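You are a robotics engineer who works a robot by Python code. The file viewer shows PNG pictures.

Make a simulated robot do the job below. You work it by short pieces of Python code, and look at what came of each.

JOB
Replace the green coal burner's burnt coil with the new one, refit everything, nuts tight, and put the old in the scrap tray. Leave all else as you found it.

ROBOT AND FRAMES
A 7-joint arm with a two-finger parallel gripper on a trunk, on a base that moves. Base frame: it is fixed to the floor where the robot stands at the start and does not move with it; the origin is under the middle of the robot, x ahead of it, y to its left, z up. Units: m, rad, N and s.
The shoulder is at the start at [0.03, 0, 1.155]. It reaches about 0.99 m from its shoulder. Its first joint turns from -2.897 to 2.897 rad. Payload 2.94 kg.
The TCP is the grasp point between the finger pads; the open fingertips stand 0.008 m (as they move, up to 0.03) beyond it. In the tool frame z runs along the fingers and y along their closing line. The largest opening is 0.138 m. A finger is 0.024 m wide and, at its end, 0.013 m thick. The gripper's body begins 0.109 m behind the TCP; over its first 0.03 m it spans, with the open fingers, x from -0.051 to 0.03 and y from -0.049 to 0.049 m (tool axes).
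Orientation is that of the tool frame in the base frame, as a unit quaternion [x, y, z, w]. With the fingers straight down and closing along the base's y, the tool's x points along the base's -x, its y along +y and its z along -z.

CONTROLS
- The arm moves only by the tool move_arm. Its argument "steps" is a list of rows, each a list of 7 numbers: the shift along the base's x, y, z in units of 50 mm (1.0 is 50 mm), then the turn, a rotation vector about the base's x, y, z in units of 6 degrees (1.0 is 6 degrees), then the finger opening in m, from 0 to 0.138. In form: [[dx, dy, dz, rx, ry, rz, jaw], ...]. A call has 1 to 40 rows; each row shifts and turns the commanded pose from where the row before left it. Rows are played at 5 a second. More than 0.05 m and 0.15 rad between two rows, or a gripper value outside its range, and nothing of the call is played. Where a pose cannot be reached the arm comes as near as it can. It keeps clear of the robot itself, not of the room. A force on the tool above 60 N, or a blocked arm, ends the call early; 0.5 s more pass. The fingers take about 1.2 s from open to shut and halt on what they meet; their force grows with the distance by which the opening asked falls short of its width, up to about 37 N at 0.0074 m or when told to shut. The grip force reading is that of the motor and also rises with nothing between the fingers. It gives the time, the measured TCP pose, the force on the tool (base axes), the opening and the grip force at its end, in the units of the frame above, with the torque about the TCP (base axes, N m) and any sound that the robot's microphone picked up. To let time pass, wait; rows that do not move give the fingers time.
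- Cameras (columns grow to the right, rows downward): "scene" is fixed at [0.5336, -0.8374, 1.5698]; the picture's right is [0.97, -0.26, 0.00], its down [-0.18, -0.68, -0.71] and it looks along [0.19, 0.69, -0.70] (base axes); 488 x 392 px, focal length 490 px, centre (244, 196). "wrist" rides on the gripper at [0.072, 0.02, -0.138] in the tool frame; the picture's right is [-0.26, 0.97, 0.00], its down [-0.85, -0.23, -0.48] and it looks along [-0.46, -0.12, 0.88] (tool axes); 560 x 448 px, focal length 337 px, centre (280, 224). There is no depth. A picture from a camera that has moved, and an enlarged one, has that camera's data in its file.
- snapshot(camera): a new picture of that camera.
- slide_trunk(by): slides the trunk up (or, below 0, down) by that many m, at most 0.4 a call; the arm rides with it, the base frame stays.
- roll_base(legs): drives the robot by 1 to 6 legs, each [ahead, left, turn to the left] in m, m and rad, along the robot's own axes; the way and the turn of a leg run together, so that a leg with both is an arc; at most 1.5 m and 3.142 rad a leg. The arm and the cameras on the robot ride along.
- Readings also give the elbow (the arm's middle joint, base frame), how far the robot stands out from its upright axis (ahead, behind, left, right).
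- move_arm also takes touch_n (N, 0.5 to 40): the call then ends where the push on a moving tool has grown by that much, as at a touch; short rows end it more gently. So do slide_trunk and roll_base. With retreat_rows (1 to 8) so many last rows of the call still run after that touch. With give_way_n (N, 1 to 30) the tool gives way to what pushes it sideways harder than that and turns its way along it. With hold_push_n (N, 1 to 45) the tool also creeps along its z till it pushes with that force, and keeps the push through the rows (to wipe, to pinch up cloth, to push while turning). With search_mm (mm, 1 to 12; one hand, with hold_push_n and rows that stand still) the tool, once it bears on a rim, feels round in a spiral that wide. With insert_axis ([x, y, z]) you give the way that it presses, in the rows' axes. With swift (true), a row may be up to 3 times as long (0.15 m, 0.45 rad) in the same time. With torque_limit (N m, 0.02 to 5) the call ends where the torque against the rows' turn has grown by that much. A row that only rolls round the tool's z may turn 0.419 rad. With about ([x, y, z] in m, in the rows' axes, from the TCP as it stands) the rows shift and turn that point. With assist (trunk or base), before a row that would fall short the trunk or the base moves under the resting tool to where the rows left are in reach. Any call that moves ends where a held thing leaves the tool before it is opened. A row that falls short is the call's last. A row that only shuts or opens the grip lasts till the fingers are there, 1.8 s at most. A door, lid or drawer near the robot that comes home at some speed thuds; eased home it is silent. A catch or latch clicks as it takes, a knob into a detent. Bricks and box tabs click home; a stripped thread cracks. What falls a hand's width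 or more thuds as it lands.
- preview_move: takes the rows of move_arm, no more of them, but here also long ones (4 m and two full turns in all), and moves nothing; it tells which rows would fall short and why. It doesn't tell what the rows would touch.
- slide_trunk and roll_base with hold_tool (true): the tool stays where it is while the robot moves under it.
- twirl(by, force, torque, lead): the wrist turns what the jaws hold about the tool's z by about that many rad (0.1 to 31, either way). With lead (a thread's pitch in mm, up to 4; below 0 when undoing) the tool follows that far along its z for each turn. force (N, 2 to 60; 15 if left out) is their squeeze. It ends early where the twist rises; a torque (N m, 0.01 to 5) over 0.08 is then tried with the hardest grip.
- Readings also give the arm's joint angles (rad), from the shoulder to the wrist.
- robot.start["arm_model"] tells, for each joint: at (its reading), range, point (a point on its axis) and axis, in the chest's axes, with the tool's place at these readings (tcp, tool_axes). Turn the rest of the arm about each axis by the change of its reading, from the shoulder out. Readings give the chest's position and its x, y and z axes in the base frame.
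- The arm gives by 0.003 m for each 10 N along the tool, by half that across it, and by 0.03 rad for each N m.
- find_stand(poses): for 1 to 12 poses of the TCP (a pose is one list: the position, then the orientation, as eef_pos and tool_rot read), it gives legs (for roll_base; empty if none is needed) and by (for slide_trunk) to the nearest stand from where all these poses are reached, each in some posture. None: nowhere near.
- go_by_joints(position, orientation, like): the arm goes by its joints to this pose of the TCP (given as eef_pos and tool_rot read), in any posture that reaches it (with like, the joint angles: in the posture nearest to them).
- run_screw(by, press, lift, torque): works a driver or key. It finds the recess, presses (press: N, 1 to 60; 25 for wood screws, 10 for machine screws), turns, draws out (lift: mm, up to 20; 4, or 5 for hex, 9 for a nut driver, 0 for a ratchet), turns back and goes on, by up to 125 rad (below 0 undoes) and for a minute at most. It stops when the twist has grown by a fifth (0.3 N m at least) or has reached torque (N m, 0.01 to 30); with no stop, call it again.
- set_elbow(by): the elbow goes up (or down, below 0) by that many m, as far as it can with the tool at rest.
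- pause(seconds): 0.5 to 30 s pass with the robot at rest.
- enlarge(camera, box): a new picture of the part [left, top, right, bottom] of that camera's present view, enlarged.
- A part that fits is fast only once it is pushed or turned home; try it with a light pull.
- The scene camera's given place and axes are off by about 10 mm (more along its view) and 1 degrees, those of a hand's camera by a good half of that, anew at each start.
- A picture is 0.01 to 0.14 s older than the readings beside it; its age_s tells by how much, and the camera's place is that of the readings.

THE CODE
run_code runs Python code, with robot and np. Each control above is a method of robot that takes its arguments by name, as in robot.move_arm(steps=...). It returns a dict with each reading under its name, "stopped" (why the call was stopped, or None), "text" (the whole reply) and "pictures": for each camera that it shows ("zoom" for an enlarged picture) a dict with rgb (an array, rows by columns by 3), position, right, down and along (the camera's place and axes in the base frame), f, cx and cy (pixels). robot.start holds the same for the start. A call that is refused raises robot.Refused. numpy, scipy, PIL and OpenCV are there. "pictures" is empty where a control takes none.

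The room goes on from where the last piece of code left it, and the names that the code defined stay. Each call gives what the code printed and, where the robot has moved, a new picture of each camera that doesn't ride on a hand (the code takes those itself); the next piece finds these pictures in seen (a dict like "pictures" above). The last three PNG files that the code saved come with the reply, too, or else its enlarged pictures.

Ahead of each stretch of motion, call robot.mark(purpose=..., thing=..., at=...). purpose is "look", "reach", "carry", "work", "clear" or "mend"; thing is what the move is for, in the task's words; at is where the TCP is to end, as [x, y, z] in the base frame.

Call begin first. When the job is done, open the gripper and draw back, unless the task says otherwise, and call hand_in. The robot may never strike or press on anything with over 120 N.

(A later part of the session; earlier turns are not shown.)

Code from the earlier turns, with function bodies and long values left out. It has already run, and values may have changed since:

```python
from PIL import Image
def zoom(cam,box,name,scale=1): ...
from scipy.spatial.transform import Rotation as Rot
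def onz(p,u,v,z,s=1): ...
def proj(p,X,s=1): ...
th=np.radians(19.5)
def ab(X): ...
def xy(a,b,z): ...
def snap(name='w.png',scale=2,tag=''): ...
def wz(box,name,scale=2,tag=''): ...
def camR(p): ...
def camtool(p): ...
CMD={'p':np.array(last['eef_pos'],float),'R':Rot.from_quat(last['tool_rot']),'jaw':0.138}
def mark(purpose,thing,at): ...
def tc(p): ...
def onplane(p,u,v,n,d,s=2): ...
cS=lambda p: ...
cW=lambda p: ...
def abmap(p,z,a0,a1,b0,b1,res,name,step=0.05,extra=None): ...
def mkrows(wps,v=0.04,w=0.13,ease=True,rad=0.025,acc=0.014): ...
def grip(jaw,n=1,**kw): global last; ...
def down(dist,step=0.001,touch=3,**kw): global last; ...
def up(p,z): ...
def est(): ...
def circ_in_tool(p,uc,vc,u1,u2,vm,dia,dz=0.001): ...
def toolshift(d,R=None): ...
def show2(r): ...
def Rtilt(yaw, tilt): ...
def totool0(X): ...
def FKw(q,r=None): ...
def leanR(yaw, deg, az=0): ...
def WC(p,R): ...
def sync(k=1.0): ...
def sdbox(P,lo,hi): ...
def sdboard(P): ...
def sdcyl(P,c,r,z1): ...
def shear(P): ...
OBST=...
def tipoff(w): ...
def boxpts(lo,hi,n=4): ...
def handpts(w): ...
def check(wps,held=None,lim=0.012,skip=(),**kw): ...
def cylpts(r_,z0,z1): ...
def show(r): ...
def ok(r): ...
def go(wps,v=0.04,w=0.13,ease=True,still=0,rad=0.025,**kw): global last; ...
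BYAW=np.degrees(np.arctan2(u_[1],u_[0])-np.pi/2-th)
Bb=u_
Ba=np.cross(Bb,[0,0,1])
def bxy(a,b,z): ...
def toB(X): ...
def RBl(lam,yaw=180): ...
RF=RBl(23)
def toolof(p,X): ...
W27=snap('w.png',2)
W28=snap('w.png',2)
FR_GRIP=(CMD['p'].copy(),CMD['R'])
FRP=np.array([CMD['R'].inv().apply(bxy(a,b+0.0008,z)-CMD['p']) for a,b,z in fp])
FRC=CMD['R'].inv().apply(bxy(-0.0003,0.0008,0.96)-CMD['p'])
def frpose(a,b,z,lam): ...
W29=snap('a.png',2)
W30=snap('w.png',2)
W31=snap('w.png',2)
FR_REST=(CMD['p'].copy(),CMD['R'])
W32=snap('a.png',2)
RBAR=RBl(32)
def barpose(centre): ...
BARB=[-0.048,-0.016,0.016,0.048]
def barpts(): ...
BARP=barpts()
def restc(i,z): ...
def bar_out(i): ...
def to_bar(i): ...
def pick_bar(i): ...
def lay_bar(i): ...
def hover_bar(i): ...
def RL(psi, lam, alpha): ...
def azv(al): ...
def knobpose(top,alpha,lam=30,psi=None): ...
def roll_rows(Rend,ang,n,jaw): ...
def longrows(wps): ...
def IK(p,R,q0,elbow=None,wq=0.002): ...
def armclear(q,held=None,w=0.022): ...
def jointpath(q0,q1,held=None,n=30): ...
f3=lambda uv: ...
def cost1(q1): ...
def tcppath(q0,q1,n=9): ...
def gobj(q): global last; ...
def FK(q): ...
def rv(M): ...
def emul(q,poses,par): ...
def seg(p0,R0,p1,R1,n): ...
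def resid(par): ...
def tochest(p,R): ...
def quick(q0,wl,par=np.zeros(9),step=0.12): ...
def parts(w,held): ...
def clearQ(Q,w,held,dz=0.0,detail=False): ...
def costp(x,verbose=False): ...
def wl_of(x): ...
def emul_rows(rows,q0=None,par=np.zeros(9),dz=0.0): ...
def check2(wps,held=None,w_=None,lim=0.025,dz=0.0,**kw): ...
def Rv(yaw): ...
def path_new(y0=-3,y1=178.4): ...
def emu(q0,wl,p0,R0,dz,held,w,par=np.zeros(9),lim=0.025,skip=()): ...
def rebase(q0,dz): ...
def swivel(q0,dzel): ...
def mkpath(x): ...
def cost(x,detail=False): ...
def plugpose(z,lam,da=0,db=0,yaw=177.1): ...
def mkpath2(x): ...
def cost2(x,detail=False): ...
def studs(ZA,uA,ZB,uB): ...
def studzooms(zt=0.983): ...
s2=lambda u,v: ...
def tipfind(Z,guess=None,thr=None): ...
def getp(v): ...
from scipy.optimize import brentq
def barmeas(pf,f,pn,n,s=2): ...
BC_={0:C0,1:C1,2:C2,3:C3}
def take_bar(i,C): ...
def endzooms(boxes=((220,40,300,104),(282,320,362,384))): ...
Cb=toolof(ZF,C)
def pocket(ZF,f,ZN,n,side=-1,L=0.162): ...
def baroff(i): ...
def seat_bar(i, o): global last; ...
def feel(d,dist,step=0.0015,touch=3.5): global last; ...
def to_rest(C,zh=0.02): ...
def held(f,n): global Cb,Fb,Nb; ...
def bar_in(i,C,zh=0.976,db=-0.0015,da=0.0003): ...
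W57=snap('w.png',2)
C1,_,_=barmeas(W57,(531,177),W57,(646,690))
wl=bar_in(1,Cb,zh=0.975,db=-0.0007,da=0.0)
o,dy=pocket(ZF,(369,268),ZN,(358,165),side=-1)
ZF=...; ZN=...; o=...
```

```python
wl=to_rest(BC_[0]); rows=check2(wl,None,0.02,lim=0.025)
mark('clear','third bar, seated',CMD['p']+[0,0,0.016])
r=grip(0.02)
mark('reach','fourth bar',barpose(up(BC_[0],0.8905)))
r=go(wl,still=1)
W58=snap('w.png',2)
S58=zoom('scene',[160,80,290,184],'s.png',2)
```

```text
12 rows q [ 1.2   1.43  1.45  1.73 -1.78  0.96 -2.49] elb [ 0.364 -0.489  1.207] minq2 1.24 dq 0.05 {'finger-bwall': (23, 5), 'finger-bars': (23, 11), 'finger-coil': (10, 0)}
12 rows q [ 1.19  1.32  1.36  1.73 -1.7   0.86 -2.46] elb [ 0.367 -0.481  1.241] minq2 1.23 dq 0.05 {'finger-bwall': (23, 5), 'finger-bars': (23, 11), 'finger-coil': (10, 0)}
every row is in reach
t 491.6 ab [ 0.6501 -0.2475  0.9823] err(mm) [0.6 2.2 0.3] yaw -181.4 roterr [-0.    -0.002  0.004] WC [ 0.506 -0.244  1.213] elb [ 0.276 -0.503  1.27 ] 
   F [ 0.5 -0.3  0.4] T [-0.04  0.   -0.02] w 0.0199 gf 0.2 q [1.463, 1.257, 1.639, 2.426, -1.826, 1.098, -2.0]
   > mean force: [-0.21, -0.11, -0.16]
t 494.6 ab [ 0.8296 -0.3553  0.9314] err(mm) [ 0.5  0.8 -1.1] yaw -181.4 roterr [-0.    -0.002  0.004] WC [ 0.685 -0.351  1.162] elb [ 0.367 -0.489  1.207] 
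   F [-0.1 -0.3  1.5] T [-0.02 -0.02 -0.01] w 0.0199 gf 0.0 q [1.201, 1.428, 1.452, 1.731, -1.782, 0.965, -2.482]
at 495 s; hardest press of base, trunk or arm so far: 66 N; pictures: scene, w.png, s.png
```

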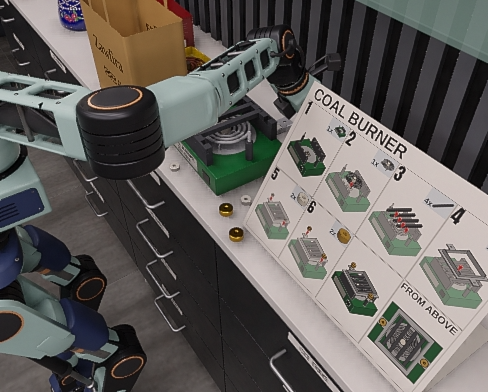

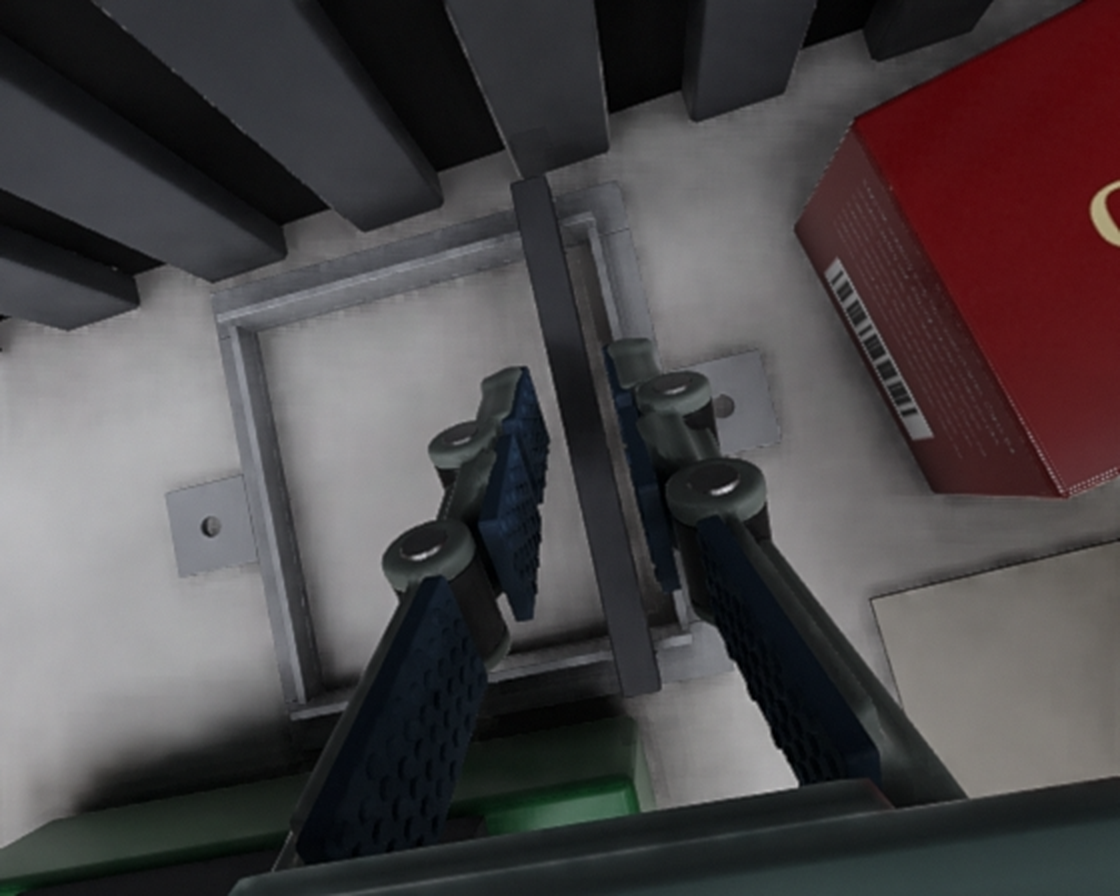

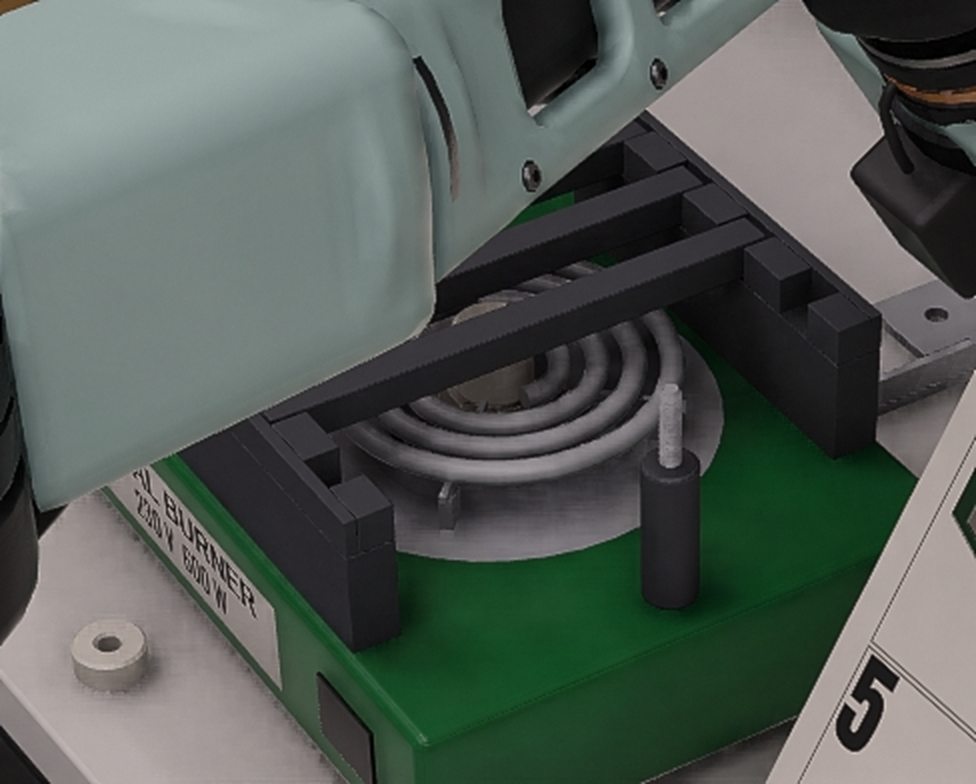

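```python
C0,_,_=barmeas(W58,(528,179),W58,(643,694))
e=camtool(snap(None))[0]; tg=barpose(up(C0,C0[2]+0.0015)); d=tg-e; print('d',np.round(ab(d)*1000,1))
r=go([(CMD['p']+[d[0],d[1],d[2]*0.4],None,0.02,0.006),(CMD['p']+d,None,0.02,0.007)])
if ok(r): r=grip(0.0,2)
ZF,ZN=endzooms()
```

```text
centre [ 0.8363 -0.3541  0.8892] B [ 0.1803 -0.115   0.8892] yaw -1.56 tool [-16.1  -1.4  40.2]
d [ -1.3   1.3 -19.1]
t 495.7 ab [ 0.8282 -0.3553  0.9133] err(mm) [ 0.5 -0.6 -0.2] yaw -181.4 roterr [-0.    -0.002  0.004] WC [ 0.684 -0.352  1.144] elb [ 0.365 -0.489  1.2  ] 
   F [ 0.3  0.1 -0.6] T [ 0.01 -0.05  0.  ] w 0.0199 gf 0.0 q [1.199, 1.443, 1.419, 1.737, -1.815, 0.937, -2.464]
t 496.6 ab [ 0.8282 -0.3556  0.9132] err(mm) [ 0.5 -0.8 -0.3] yaw -181.4 roterr [-0.    -0.002  0.004] WC [ 0.684 -0.352  1.144] elb [ 0.365 -0.489  1.2  ] 
   F [-0.   0.2 -0.3] T [0.02 0.   0.  ] w 0.0119 gf 36.7 q [1.199, 1.443, 1.419, 1.737, -1.815, 0.937, -2.464]
   > mean force: [-0.11, 0.09, 0.1]
at 497 s; hardest press of base, trunk or arm so far: 66 N; pictures: scene, zz.png
```

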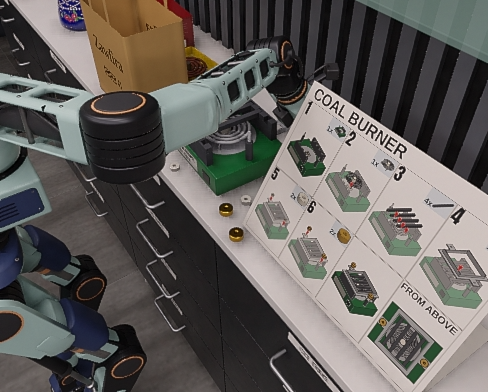

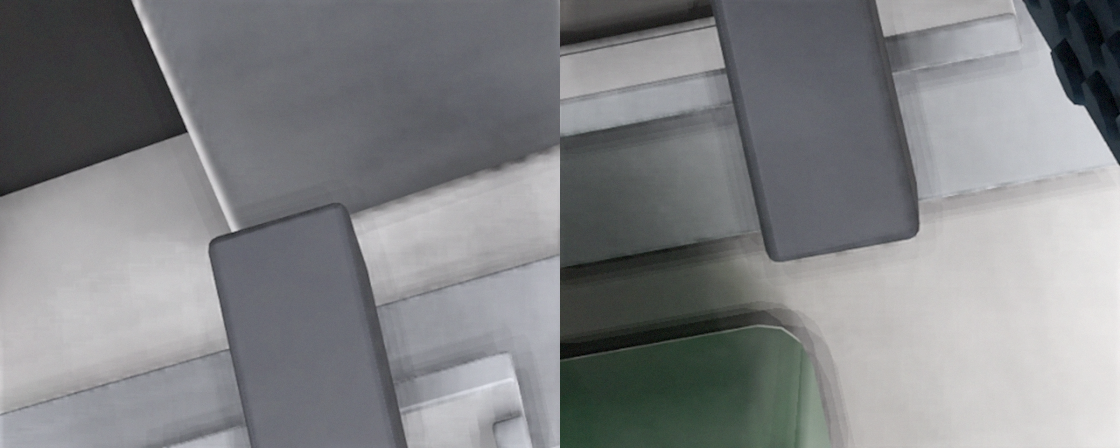

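```python
held((275,220),(284,249.5))
pose=lambda X: np.array(X)-RBAR.apply(Cb)
c0=CMD['p']+RBAR.apply(Cb); tg=bxy(0,BARB[0]-0.0004,0.975); cB=toB(c0)
c1=bxy(cB[0]-0.002,BARB[0]-0.02,0.986); m1=bxy(0.1,BARB[0],0.996)
wl=[(pose(c0+[0,0,0.012]-0.001*Ba),None,None,0.008),(pose(c1),None,None,0.03),(pose(m1),None,None,0.035),(pose(up(tg,0.989)),None,None,0.03),(pose(tg),None,None,0.006)]
rows=check2(wl,BARP,0.012,lim=0.025,rad=0.012)
```

```text
centre [ 0.8362 -0.3555  0.8903] B [ 0.1803 -0.1164  0.8903] yaw -1.65 tool [-4.9 -0.1 24.3]
14 rows q [ 1.56  1.26  1.67  2.39 -1.75  1.07 -2.14] elb [ 0.243 -0.508  1.274] minq2 1.24 dq 0.06 {'fore-shelf': (25, 5), 'WC-shelf': (25, 5), 'held-base': (5, 1), 'held-fwall': (4, 13), 'held-bwall': (4, 13), 'finger-studA': (21, 13), 'held-wall': (15, 4), 'held-counter': (24, 0), 'held-bars': (5, 0), 'finger-bars': (7, 0)}
14 rows q [ 1.56  1.26  1.68  2.39 -1.75  1.07 -2.14] elb [ 0.243 -0.509  1.273] minq2 1.26 dq 0.06 {'fore-shelf': (25, 5), 'WC-shelf': (25, 5), 'held-base': (5, 1), 'held-fwall': (4, 13), 'held-bwall': (4, 13), 'finger-studA': (21, 13), 'held-wall': (15, 4), 'held-counter': (24, 0), 'held-bars': (5, 0), 'finger-bars': (7, 0)}
every row is in reach
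at 497 s; hardest press of base, trunk or arm so far: 66 N; pictures: scene
```

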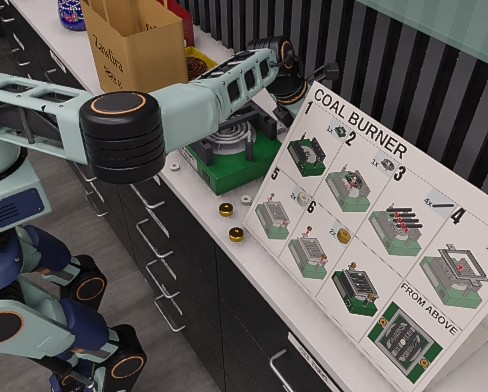

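```python
mark('carry','fourth bar into its pockets',bxy(0,BARB[0],0.9595)-RBAR.apply(Cb))
r=go(wl,rad=0.012,still=2)
ZF,ZN=endzooms(); o=baroff(0)
```

```text
t 499.9 ab [ 0.6483 -0.2829  0.998 ] err(mm) [-0.9 -0.8 -0.2] yaw -181.5 roterr [ 0.    -0.002  0.002] WC [ 0.504 -0.279  1.228] elb [ 0.244 -0.507  1.273] 
   F [-0.8  1.1 -2.2] T [ 0.01 -0.01 -0.04] w 0.0119 gf 36.8 q [1.559, 1.257, 1.688, 2.388, -1.738, 1.077, -2.145]
   > mean force: [-0.07, -0.05, -1.71]
bar offset mm [  1.    0.2 -17.4] ends b -0.1 -0.4 ends z 0.9768 0.977
at 500 s; hardest press of base, trunk or arm so far: 66 N; pictures: scene, zz.png
```

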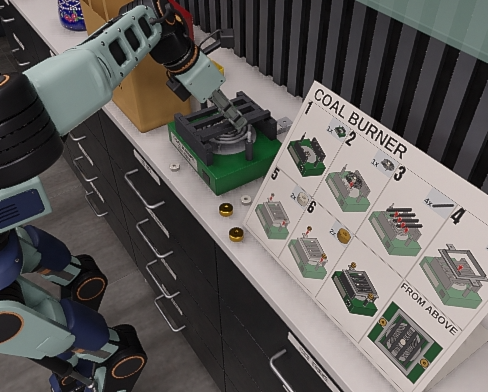

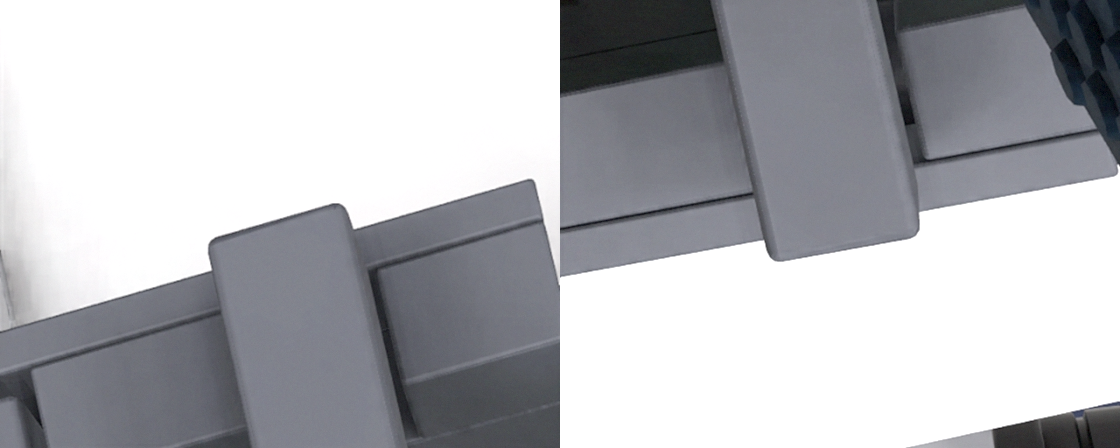

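```python
o,dy=pocket(ZF,(377,269),ZN,(365,160),side=-1); print(ab(o),dy)
if np.hypot(o[0],o[1])<0.0018:
    r=feel(0.7*np.array([o[0],o[1],0]),-o[2]+0.003)
    o=baroff(0)
    ZF,ZN=endzooms()
W59=snap('w.png',2)
```

```text
z 0.96 pocket [ 0.0815 -0.0475  0.96  ] [-0.0805 -0.0481  0.96  ] offset far [  2.4   0.6 -16.8] near [  0.4   0.3 -17. ]
[ 0.0015  0.0004 -0.0169] 0.11209746773938796
t 503.4 ab [ 0.6507 -0.2811  0.9813] err(mm) [0.4 0.8 3.4] yaw -181.5 roterr [ 0.    -0.002  0.002] WC [ 0.506 -0.277  1.212] elb [ 0.249 -0.512  1.268] 
   F [ 0.2 -0.3 -0.6] T [ 0.03 -0.07  0.03] w 0.0119 gf 37.2 q [1.539, 1.269, 1.63, 2.395, -1.801, 1.058, -2.114]
   > stopped in row 14: the force on the tool changed by as much as was asked; the commanded pose now lies on the row's line, as far along as the tool got
bar offset mm [-0.8 -0.3  1.1] ends b 0.2 0.3 ends z 0.9585 0.9583
at 503 s; hardest press of base, trunk or arm so far: 66 N; pictures: scene, zz.png, w.png
```

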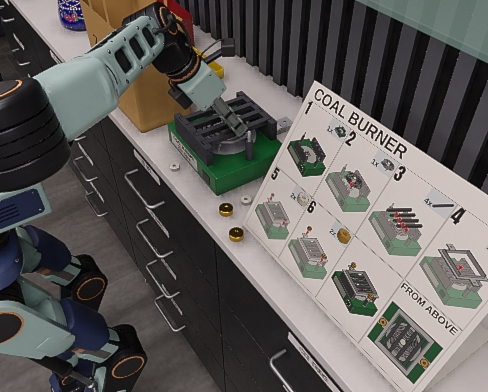

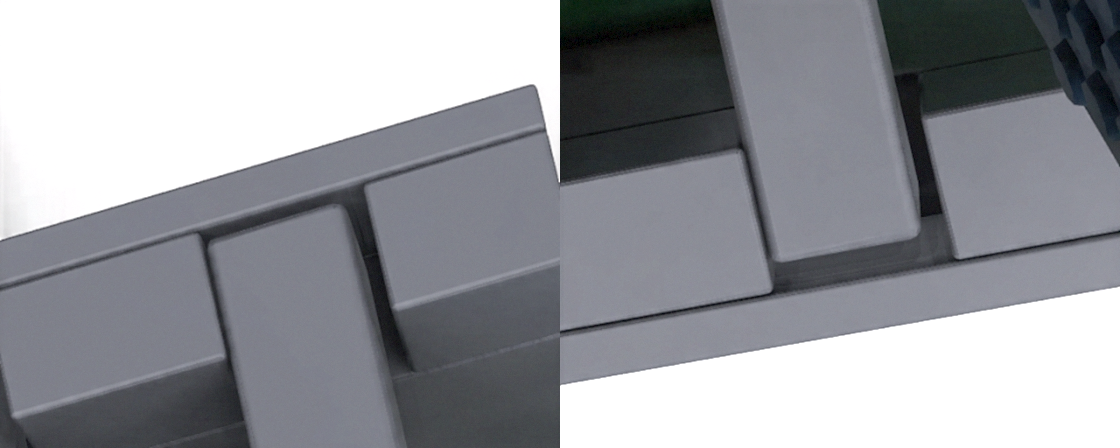

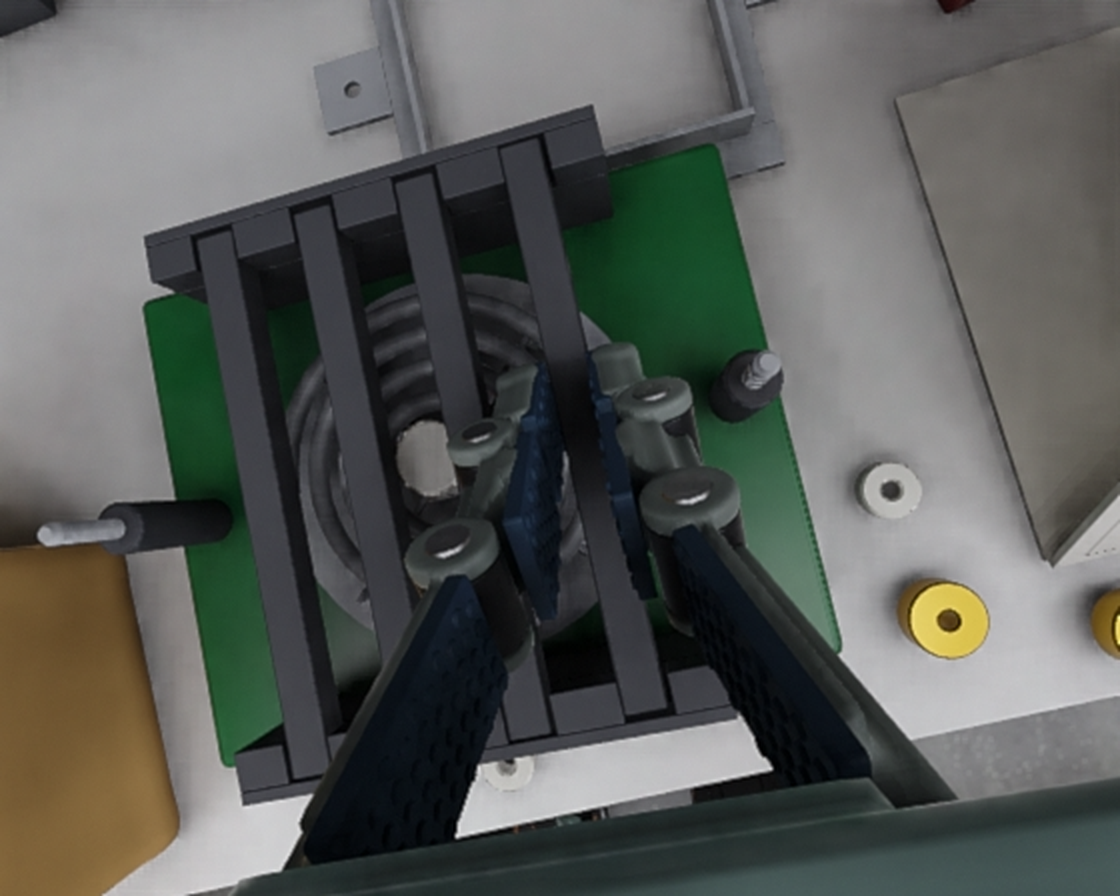

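```python
print(ab(FR_REST[0]) if isinstance(FR_REST,tuple) else FR_REST, FRC, FR_GRIP)
im=np.vstack([np.hstack([W27['rgb'],W28['rgb']]),np.hstack([W31['rgb'],W32['rgb']])]); Image.fromarray(im).save('ref.png')
for W in (W27,W28,W29,W30,W31,W32): t,Rm=camtool(W); print(ab(t),np.round((Rot.from_matrix(Rm)*RF.inv()).as_rotvec(),3))
print(np.round(FRP,4)[:60])
OBST.pop('bars',None)
OBST['grate']=lambda P:sdbox(P,[0.574,-0.295,0.9],[0.744,-0.175,0.96])
pf=FR_REST[0] if isinstance(FR_REST,tuple) else FR_REST
p0=CMD['p'].copy()
wl=[(p0+[0,0,0.018],None,0.02,0.012),(xy(0.71,-0.285,1.018),None,0.03,0.03),(xy(0.79,-0.30,1.008),RBl(31),0.09,0.03),(xy(0.83,-0.305,0.96),RBl(27),0.138,0.03),(pf+[0,0,0.025],RF,0.138,0.02)]
rows=check(wl,None,lim=0.025); rows=check2(wl,None,0.02,lim=0.025)
```

```text
[ 0.8352 -0.3051  0.8788] [-0.0071 -0.0005  0.0174] (array([ 0.699 , -0.0003,  0.9788]), Rotation.from_matrix(array([[ 0.8761,  0.3067,  0.3719],
                            [ 0.2823, -0.9518,  0.1198],
                            [ 0.3907,  0.    , -0.9205]])))
[ 0.6595 -0.2333  0.978 ] [-0.004  0.006  0.003]
[ 0.6579 -0.2343  0.9795] [0.001 0.    0.002]
[ 0.659  -0.2331  1.013 ] [-0.001  0.     0.003]
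[ 0.8251 -0.3051  1.0073] [ 0.054 -0.179  0.002]
[ 0.8349 -0.3058  0.8792] [-0.001  0.     0.004]
[ 0.8351 -0.3058  0.8793] [-0.001  0.     0.004]
[[-0.085   0.0775 -0.0157]
 [-0.085   0.058  -0.0157]
 [-0.085   0.0385 -0.0157]
 [-0.085   0.019  -0.0157]
 [-0.085  -0.0005 -0.0157]
 [-0.085  -0.02   -0.0157]
 [-0.085  -0.0395 -0.0157]
 [-0.085  -0.059  -0.0157]
 [-0.085  -0.0785 -0.0157]
 [-0.0655  0.0775 -0.0074]
 [-0.0655  0.058  -0.0074]
 [-0.0655  0.0385 -0.0074]
 [-0.0655  0.019  -0.0074]
 [-0.0655 -0.0005 -0.0074]
 [-0.0655 -0.02   -0.0074]
 [-0.0655 -0.0395 -0.0074]
 [-0.0655 -0.059  -0.0074]
 [-0.0655 -0.0785 -0.0074]
 [-0.0459  0.0775  0.0009]
 [-0.0459 -0.0785  0.0009]
 [-0.0263  0.0775  0.0092]
 [-0.0263 -0.0785  0.0092]
 [-0.0068  0.0775  0.0175]
 [-0.0068 -0.0785  0.0175]
 [ 0.0128  0.0775  0.0258]
 [ 0.0128 -0.0785  0.0258]
 [ 0.0323  0.0775  0.0341]
 [ 0.0323 -0.0785  0.0341]
 [ 0.0519  0.0775  0.0424]
 [ 0.0519  0.058   0.0424]
 [ 0.0519  0.0385  0.0424]
 [ 0.0519  0.019   0.0424]
 [ 0.0519 -0.0005  0.0424]
 [ 0.0519 -0.02    0.0424]
 [ 0.0519 -0.0395  0.0424]
 [ 0.0519 -0.059   0.0424]
 [ 0.0519 -0.0785  0.0424]
 [ 0.0715  0.0775  0.0507]
 [ 0.0715  0.058   0.0507]
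 [ 0.0715  0.0385  0.0507]
 [ 0.0715  0.019   0.0507]
 [ 0.0715 -0.0005  0.0507]
 [ 0.0715 -0.02    0.0507]
 [ 0.0715 -0.0395  0.0507]
 [ 0.0715 -0.059   0.0507]
 [ 0.0715 -0.0785  0.0507]
 [-0.0215 -0.0905  0.0112]
 [-0.0215  0.0895  0.0112]
 [-0.0215 -0.1105  0.0112]
 [-0.0215  0.1095  0.0112]
 [ 0.008  -0.0905  0.0237]
 [ 0.008   0.0895  0.0237]
 [ 0.008  -0.1105  0.0237]
 [ 0.008   0.1095  0.0237]
 [-0.0634  0.0665 -0.0283]
 [-0.0634 -0.0005 -0.0283]
 [-0.0634 -0.0675 -0.0283]
 [ 0.0655  0.0665  0.0264]
 [ 0.0655 -0.0005  0.0264]
 [ 0.0655 -0.0675  0.0264]]
13 rows; {'finger-bwall': (24, 4), 'finger-studA': (15, 1), 'finger-coil': (21, 0), 'finger-grate': (-7, 0), 'knuckle-studA': (17, 2), 'knuckle-grate': (20, 0)} | every row is in reach
13 rows q [ 1.03  1.42  1.41  1.62 -1.67  1.07 -2.47] elb [ 0.418 -0.457  1.209] minq2 1.24 dq 0.05 {'finger-bwall': (22, 5), 'knuckle-studA': (16, 0), 'finger-studA': (15, 0), 'finger-counter': (12, 12), 'finger-coil': (18, 0), 'knuckle-grate': (22, 0), 'finger-grate': (-5, 0)}
13 rows q [ 1.01  1.34  1.32  1.62 -1.6   0.99 -2.46] elb [ 0.42  -0.45   1.234] minq2 1.23 dq 0.05 {'finger-bwall': (22, 5), 'knuckle-studA': (16, 0), 'finger-studA': (15, 0), 'finger-counter': (12, 12), 'finger-coil': (18, 0), 'knuckle-grate': (22, 0), 'finger-grate': (-5, 0)}
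every row is in reach
at 503 s; hardest press of base, trunk or arm so far: 66 N; pictures: scene, ref.png
```

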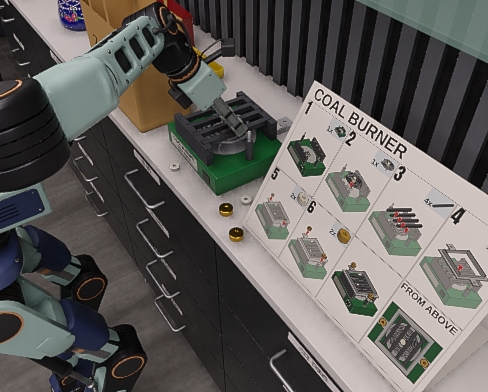

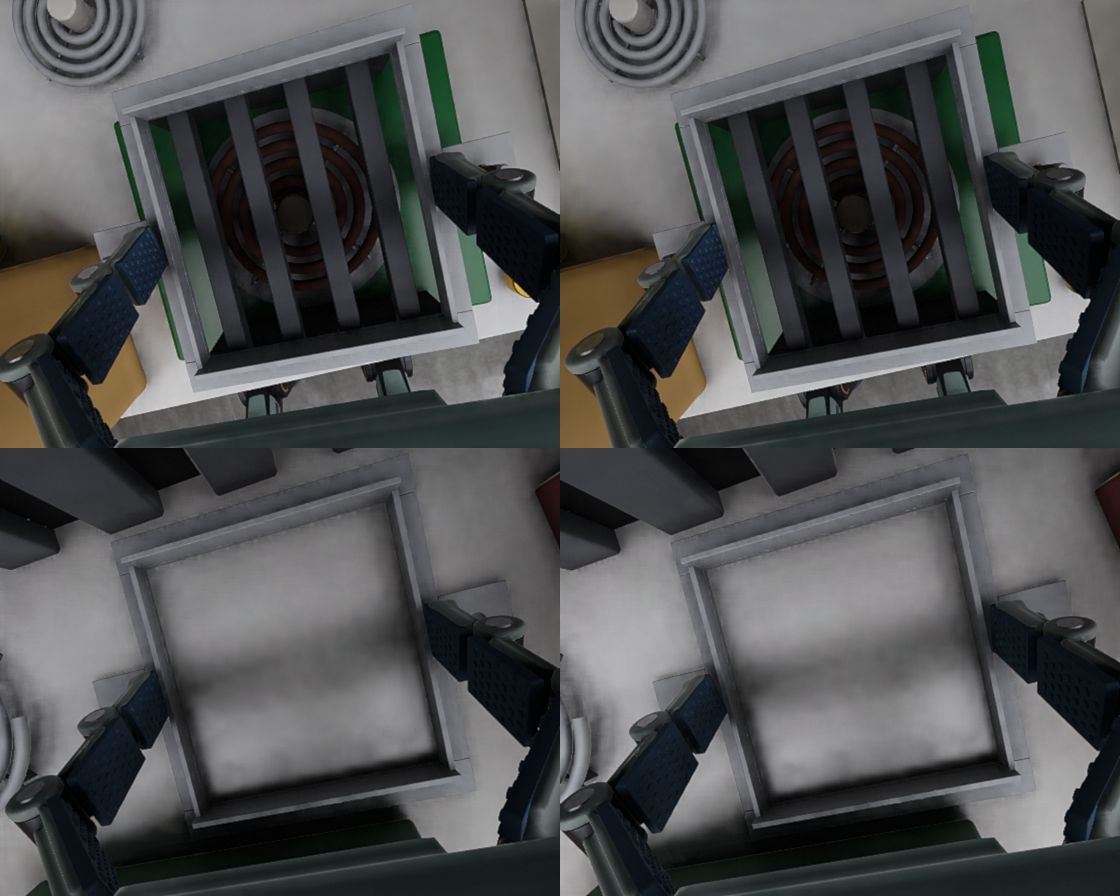

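```python
mark('clear','fourth bar, seated',CMD['p']+[0,0,0.018])
r=grip(0.02)
mark('reach','frame',pf)
r=go(wl,still=2); CMD['w']=0.138
W60=snap('w.png',2)
S60=zoom('scene',[160,80,290,184],'s.png',2)
t,Rm=camtool(W60); print(ab(t))
```

```text
t 504.0 ab [ 0.6507 -0.2811  0.9813] err(mm) [ 0.4  0.8 -0.1] yaw -181.5 roterr [ 0.    -0.002  0.002] WC [ 0.506 -0.277  1.212] elb [ 0.249 -0.512  1.268] 
   F [-0.6 -0.2  0.7] T [0.02 0.02 0.01] w 0.0199 gf 0.0 q [1.539, 1.269, 1.63, 2.395, -1.803, 1.058, -2.114]
   > mean force: [-0.12, -0.1, 0.42]
t 507.2 ab [ 0.8377 -0.3047  0.9026] err(mm) [ 2.5  0.4 -1.2] yaw -181.4 roterr [ 0.    -0.006  0.004] WC [ 0.73  -0.302  1.152] elb [ 0.42  -0.456  1.21 ] 
   F [0.4 0.5 0. ] T [0.01 0.02 0.02] w 0.138 gf 0.1 q [1.025, 1.415, 1.403, 1.62, -1.676, 1.066, -2.468]
   > mean force: [-0.05, 0.15, -0.2]
[ 0.8349 -0.3043  0.9022]
at 507 s; hardest press of base, trunk or arm so far: 66 N; pictures: scene, w.png, s.png
```

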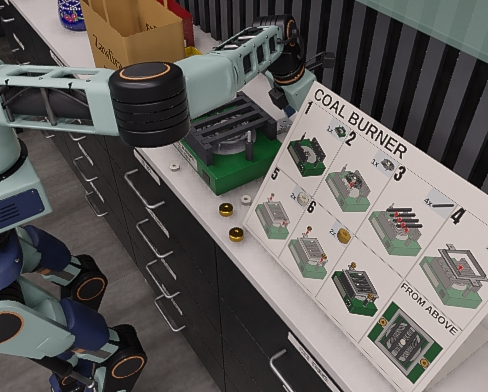

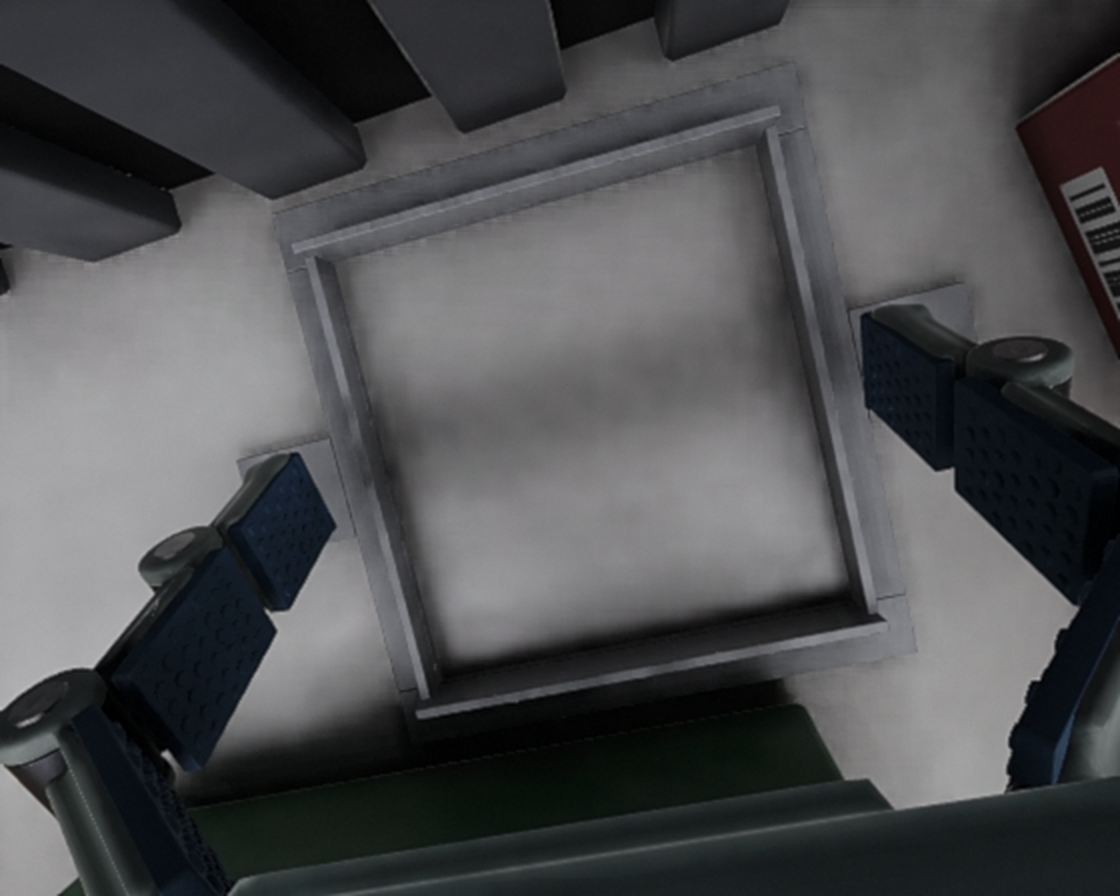

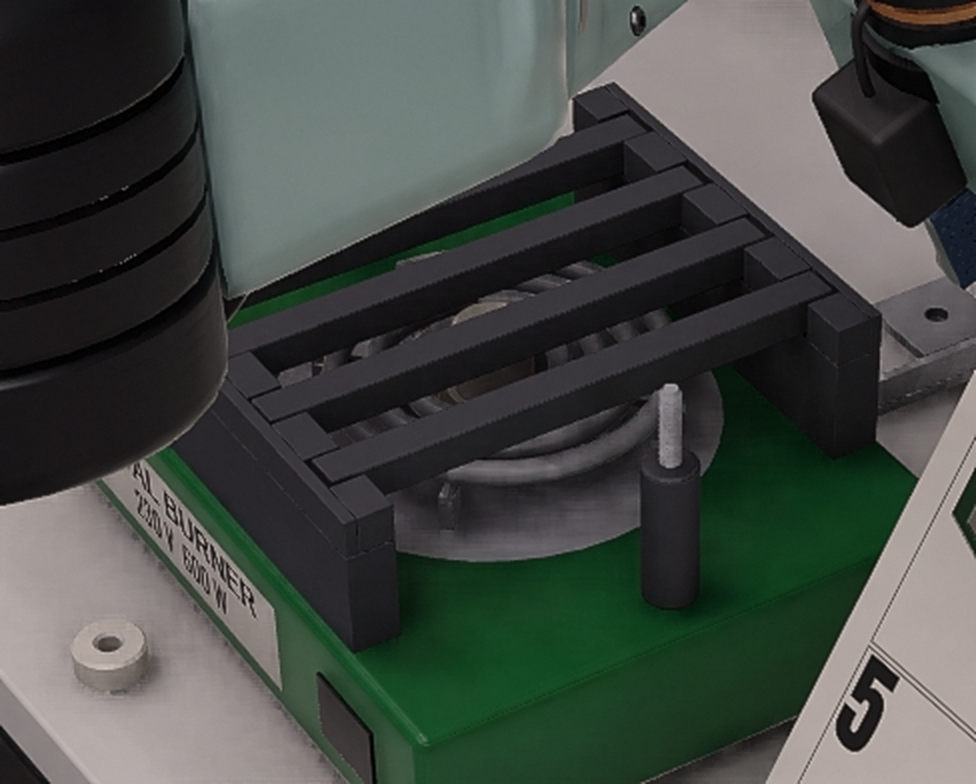

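```python
def framemeas(p,pts,s=2,z=None):
    c=cW(p)
    if z is None:
        f=lambda z:(np.linalg.norm(onz(c,*pts[0],z,s)-onz(c,*pts[3],z,s))+np.linalg.norm(onz(c,*pts[1],z,s)-onz(c,*pts[2],z,s)))/2-FD
        z=brentq(f,0.8,1.08)
    X=np.array([onz(c,*q,z,s) for q in pts]); C=X.mean(0); d=ab(X[0]-X[1]+X[2]-X[3])/2; e=ab(X[0]-X[2]+X[1]-X[3])/2
    print('z',round(z,4),'centre',ab(C),'yaw %.2f %.2f'%(np.degrees(np.arctan2(-d[0],d[1])),np.degrees(np.arctan2(e[1],e[0]))),'size',round(np.linalg.norm(d),4),round(np.linalg.norm(e),4),'tool',np.round(toolof(p,C)*1e3,1)); return C
C=framemeas(W60,[(293,247),(778,110),(417,714),(885,621)],2,0.878)
C32=framemeas(W32,[(680.5-560,562-448),(960-560,480-448),(751-560,826-448),(1020-560,773-448)],1,0.878)
```

```text
z 0.878 centre [ 0.836  -0.3045  0.878 ] yaw -1.20 -1.46 size 0.1342 0.1374 tool [-8.5  0.1 22.6]
z 0.878 centre [ 0.8368 -0.3052  0.878 ] yaw -0.91 -1.59 size 0.1358 0.1373 tool [ 1.  -0.6  1.9]
at 507 s; hardest press of base, trunk or arm so far: 66 N; pictures: none, as the robot has not moved
```

```python
t,Rm=camtool(W60); t32=camtool(W32)[0]
d=(C-C32+t32)-t; print(ab(d))
d[2]=0.8795-t[2]
r=go([(CMD['p']+[d[0]*0.7,d[1]*0.7,d[2]],None,0.138,0.005)],touch_n=4)
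if ok(r): r=grip(0.122,2)
CMD['w']=0.133
W61=snap('w.png',2); t,Rm=camtool(W61); print(ab(t))
im=np.hstack([W31['rgb'],W61['rgb']]); Image.fromarray(im).save('ref.png')
```

```text
[-0.0007 -0.0008 -0.0228]
t 508.8 ab [ 0.8341 -0.3037  0.8798] err(mm) [-0.7  1.9 -1.3] yaw -181.4 roterr [ 0.    -0.006  0.004] WC [ 0.726 -0.301  1.13 ] elb [ 0.419 -0.458  1.197] 
   F [ 0.2 -1.   1.2] T [-0.01  0.03  0.  ] w 0.138 gf 0.0 q [1.025, 1.442, 1.372, 1.628, -1.712, 1.038, -2.449]
t 509.8 ab [ 0.8338 -0.3039  0.88  ] err(mm) [-1.   1.7 -1.1] yaw -181.4 roterr [ 0.    -0.006  0.004] WC [ 0.726 -0.301  1.13 ] elb [ 0.417 -0.457  1.194] 
   F [-1.  -0.5  1.1] T [0.08 0.04 0.  ] w 0.1339 gf 36.5 q [1.025, 1.443, 1.374, 1.628, -1.716, 1.042, -2.449]
   > mean force: [-0.27, -0.58, 0.74]
[ 0.8333 -0.304   0.8806]
at 510 s; hardest press of base, trunk or arm so far: 66 N; pictures: scene, w.png, ref.png
```

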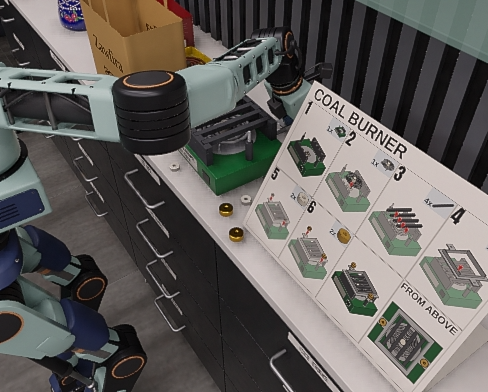

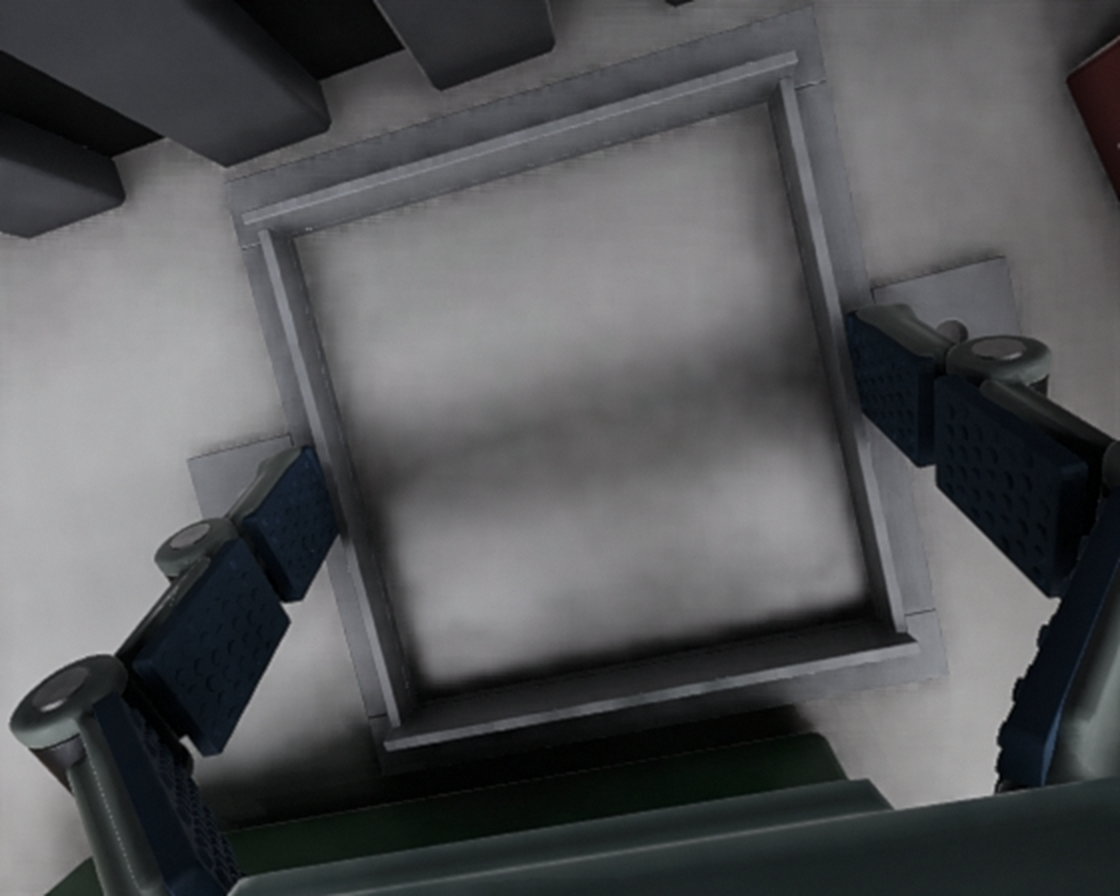

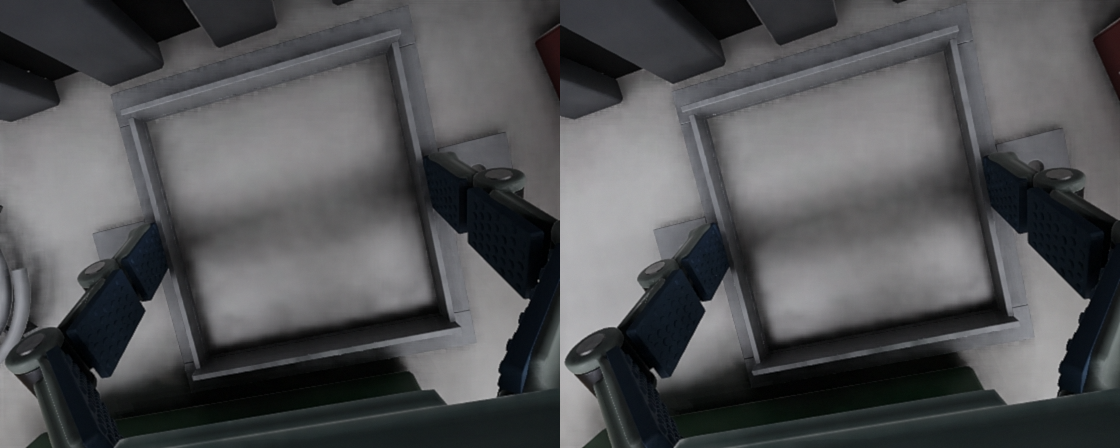

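```python
def multizoom(boxes,name='zz.png',gain=330):
    out=[wz(list(b),None) for b in boxes]
    ims=[np.clip((o['rgb']/255.)**0.7*gain,0,255).astype(np.uint8) for o in out]
    while len(ims)%2: ims.append(ims[0]*0)
    Image.fromarray(np.vstack([np.hstack(ims[i:i+2]) for i in range(0,len(ims),2)])).save(name); return out
FBOX=[(80,195,170,267),(425,115,515,187),(90,70,180,142),(415,290,505,362)]
ZZ=multizoom(FBOX)
```

```text
at 510 s; hardest press of base, trunk or arm so far: 66 N; pictures: zz.png
```

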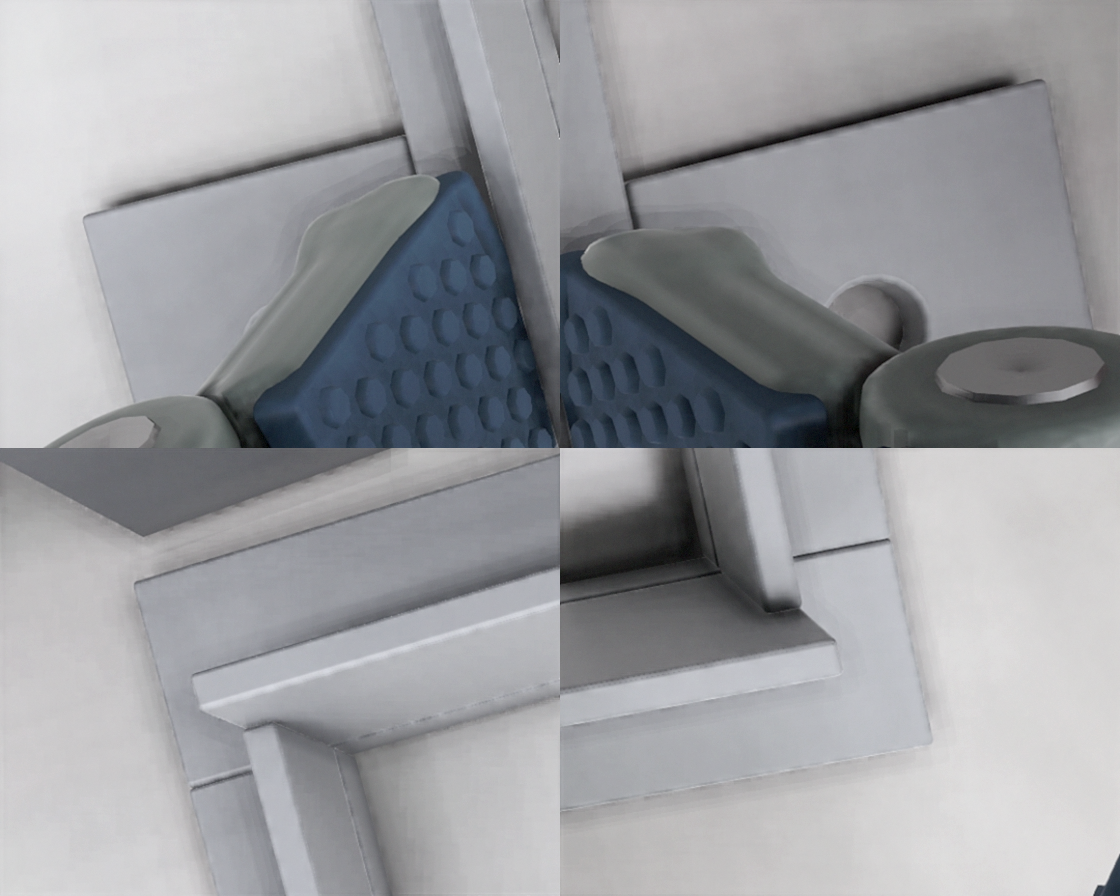

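```python
from scipy.optimize import least_squares
def fitpose(obs,x0,full=False):
    # obs: (pic,(u,v),(a,b,z) in object axes); x=(a,b,z,yaw deg[,rx,ry])
    def T(x):
        R=Rot.from_euler('z',th+np.radians(x[3]))
        if full: R=R*Rot.from_rotvec([x[4],x[5],0])
        return xy(*x[:3]),R
    def res(x):
        p,R=T(x); return np.concatenate([(proj(cW(Z),p+R.apply(P))-np.array(uv))*337/Z['f'] for Z,uv,P in obs])
    s=least_squares(res,list(x0)+([0,0] if full else []),x_scale=[1e-3]*3+[0.5]+([0.01]*2 if full else []))
    print('fit',np.round(s.x,4),'res px',np.round(s.fun,1)); return T(s.x)
obs=[(ZZ[0],(83,214),(0.016,0.110,0)),(ZZ[0],(405,133),(0.016,0.078,0)),(ZZ[1],(64,182),(0.016,-0.078,0)),(ZZ[1],(485,77),(0.016,-0.110,0)),(ZZ[1],(317,325),(0,-0.094,0)),(ZZ[2],(133,133),(0.085,0.078,0)),(ZZ[3],(373,296),(-0.085,-0.078,0))]
pF,RFr=fitpose(obs,[0.836,-0.3045,0.862,-1.5])
t,Rm=camtool(ZZ[0]); Rt=Rot.from_matrix(Rm)
FRC_old=FRC.copy(); FRC=toolof(ZZ[0],pF-[0,0,0.003]); RFT=Rt.inv()*RFr; print(FRC,FRC_old)
FRP2=FRP+(FRC-FRC_old)
print(np.degrees((RF*RFT*Rot.from_euler('z',-(th+np.radians(BYAW)))).as_rotvec()))
```

```text
fit [ 0.837  -0.3043  0.8638 -1.4084] res px [-0.3  0.1  0.4  0.1  0.2 -0.1  0.3 -0.1 -0.6  0.7 -0.2 -0.2  0.1 -0.4]
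[-0.0044  0.0002  0.0197] [-0.0071 -0.0005  0.0174]
[0.0118 0.1998 0.0969]
at 510 s; hardest press of base, trunk or arm so far: 66 N; pictures: none, as the robot has not moved
```

```python
RF2=Rot.from_euler('z',th+np.radians(BYAW))*RFT.inv()   # tool orientation that holds the frame level at the burner's yaw
def frpose2(a,b,z,lam):
    R=Rot.from_rotvec(-Bb*np.radians(lam-23))*RF2; return xy(a,b,z)-R.apply(FRC),R
print(np.degrees((frpose2(0,0,0,33)[1]*RBl(33).inv()).as_rotvec()))
c0=ab(CMD['p']+CMD['R'].apply(FRC)); print(c0)
a0,b0=c0[0],c0[1]
wl=[frpose2(a0,b0,0.875,23)+(None,0.006),frpose2(a0,b0,0.905,23)+(None,0.012),frpose2(a0,b0+0.004,0.945,28)+(None,0.02),frpose2(a0-0.001,b0+0.012,0.975,33)+(None,0.02),frpose2(0.828,b0+0.025,0.994,34)+(None,0.02),frpose2(0.75,-0.25,1.014,32)+(None,0.025),frpose2(0.668,-0.235,1.008,25)+(None,0.025),frpose2(0.6593,-0.234,0.990,23)+(None,0.008)]
rows=check2(wl,FRP2,0.133,lim=0.025,rad=0.012)
```

```text
[ 0.0052 -0.1944 -0.108 ]
[ 0.8384 -0.3059  0.8613]
20 rows q [ 1.35  1.18  1.7   2.27 -1.54  1.19 -2.11] elb [ 0.308 -0.483  1.302] minq2 1.17 dq 0.04 {'held-red1': (22, 2), 'held-base': (1, 4), 'held-bwall': (8, 8), 'block-bwall': (19, 0), 'body-bwall': (25, 0), 'held-studA': (14, 19), 'finger-studA': (20, 19), 'held-studB': (14, 19), 'finger-studB': (19, 19), 'held-wall': (4, 2), 'held-counter': (5, 0), 'finger-counter': (11, 0), 'held-grate': (9, 8), 'block-grate': (19, 0)}
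20 rows q [ 1.35  1.18  1.7   2.27 -1.54  1.19 -2.11] elb [ 0.309 -0.484  1.3  ] minq2 1.18 dq 0.04 {'held-red1': (22, 2), 'held-base': (1, 4), 'held-bwall': (8, 8), 'block-bwall': (19, 0), 'body-bwall': (25, 0), 'held-studA': (14, 19), 'finger-studA': (20, 19), 'held-studB': (14, 19), 'finger-studB': (19, 19), 'held-wall': (4, 2), 'held-counter': (5, 0), 'finger-counter': (11, 0), 'held-grate': (9, 8), 'block-grate': (19, 0)}
every row is in reach
at 510 s; hardest press of base, trunk or arm so far: 66 N; pictures: scene
```

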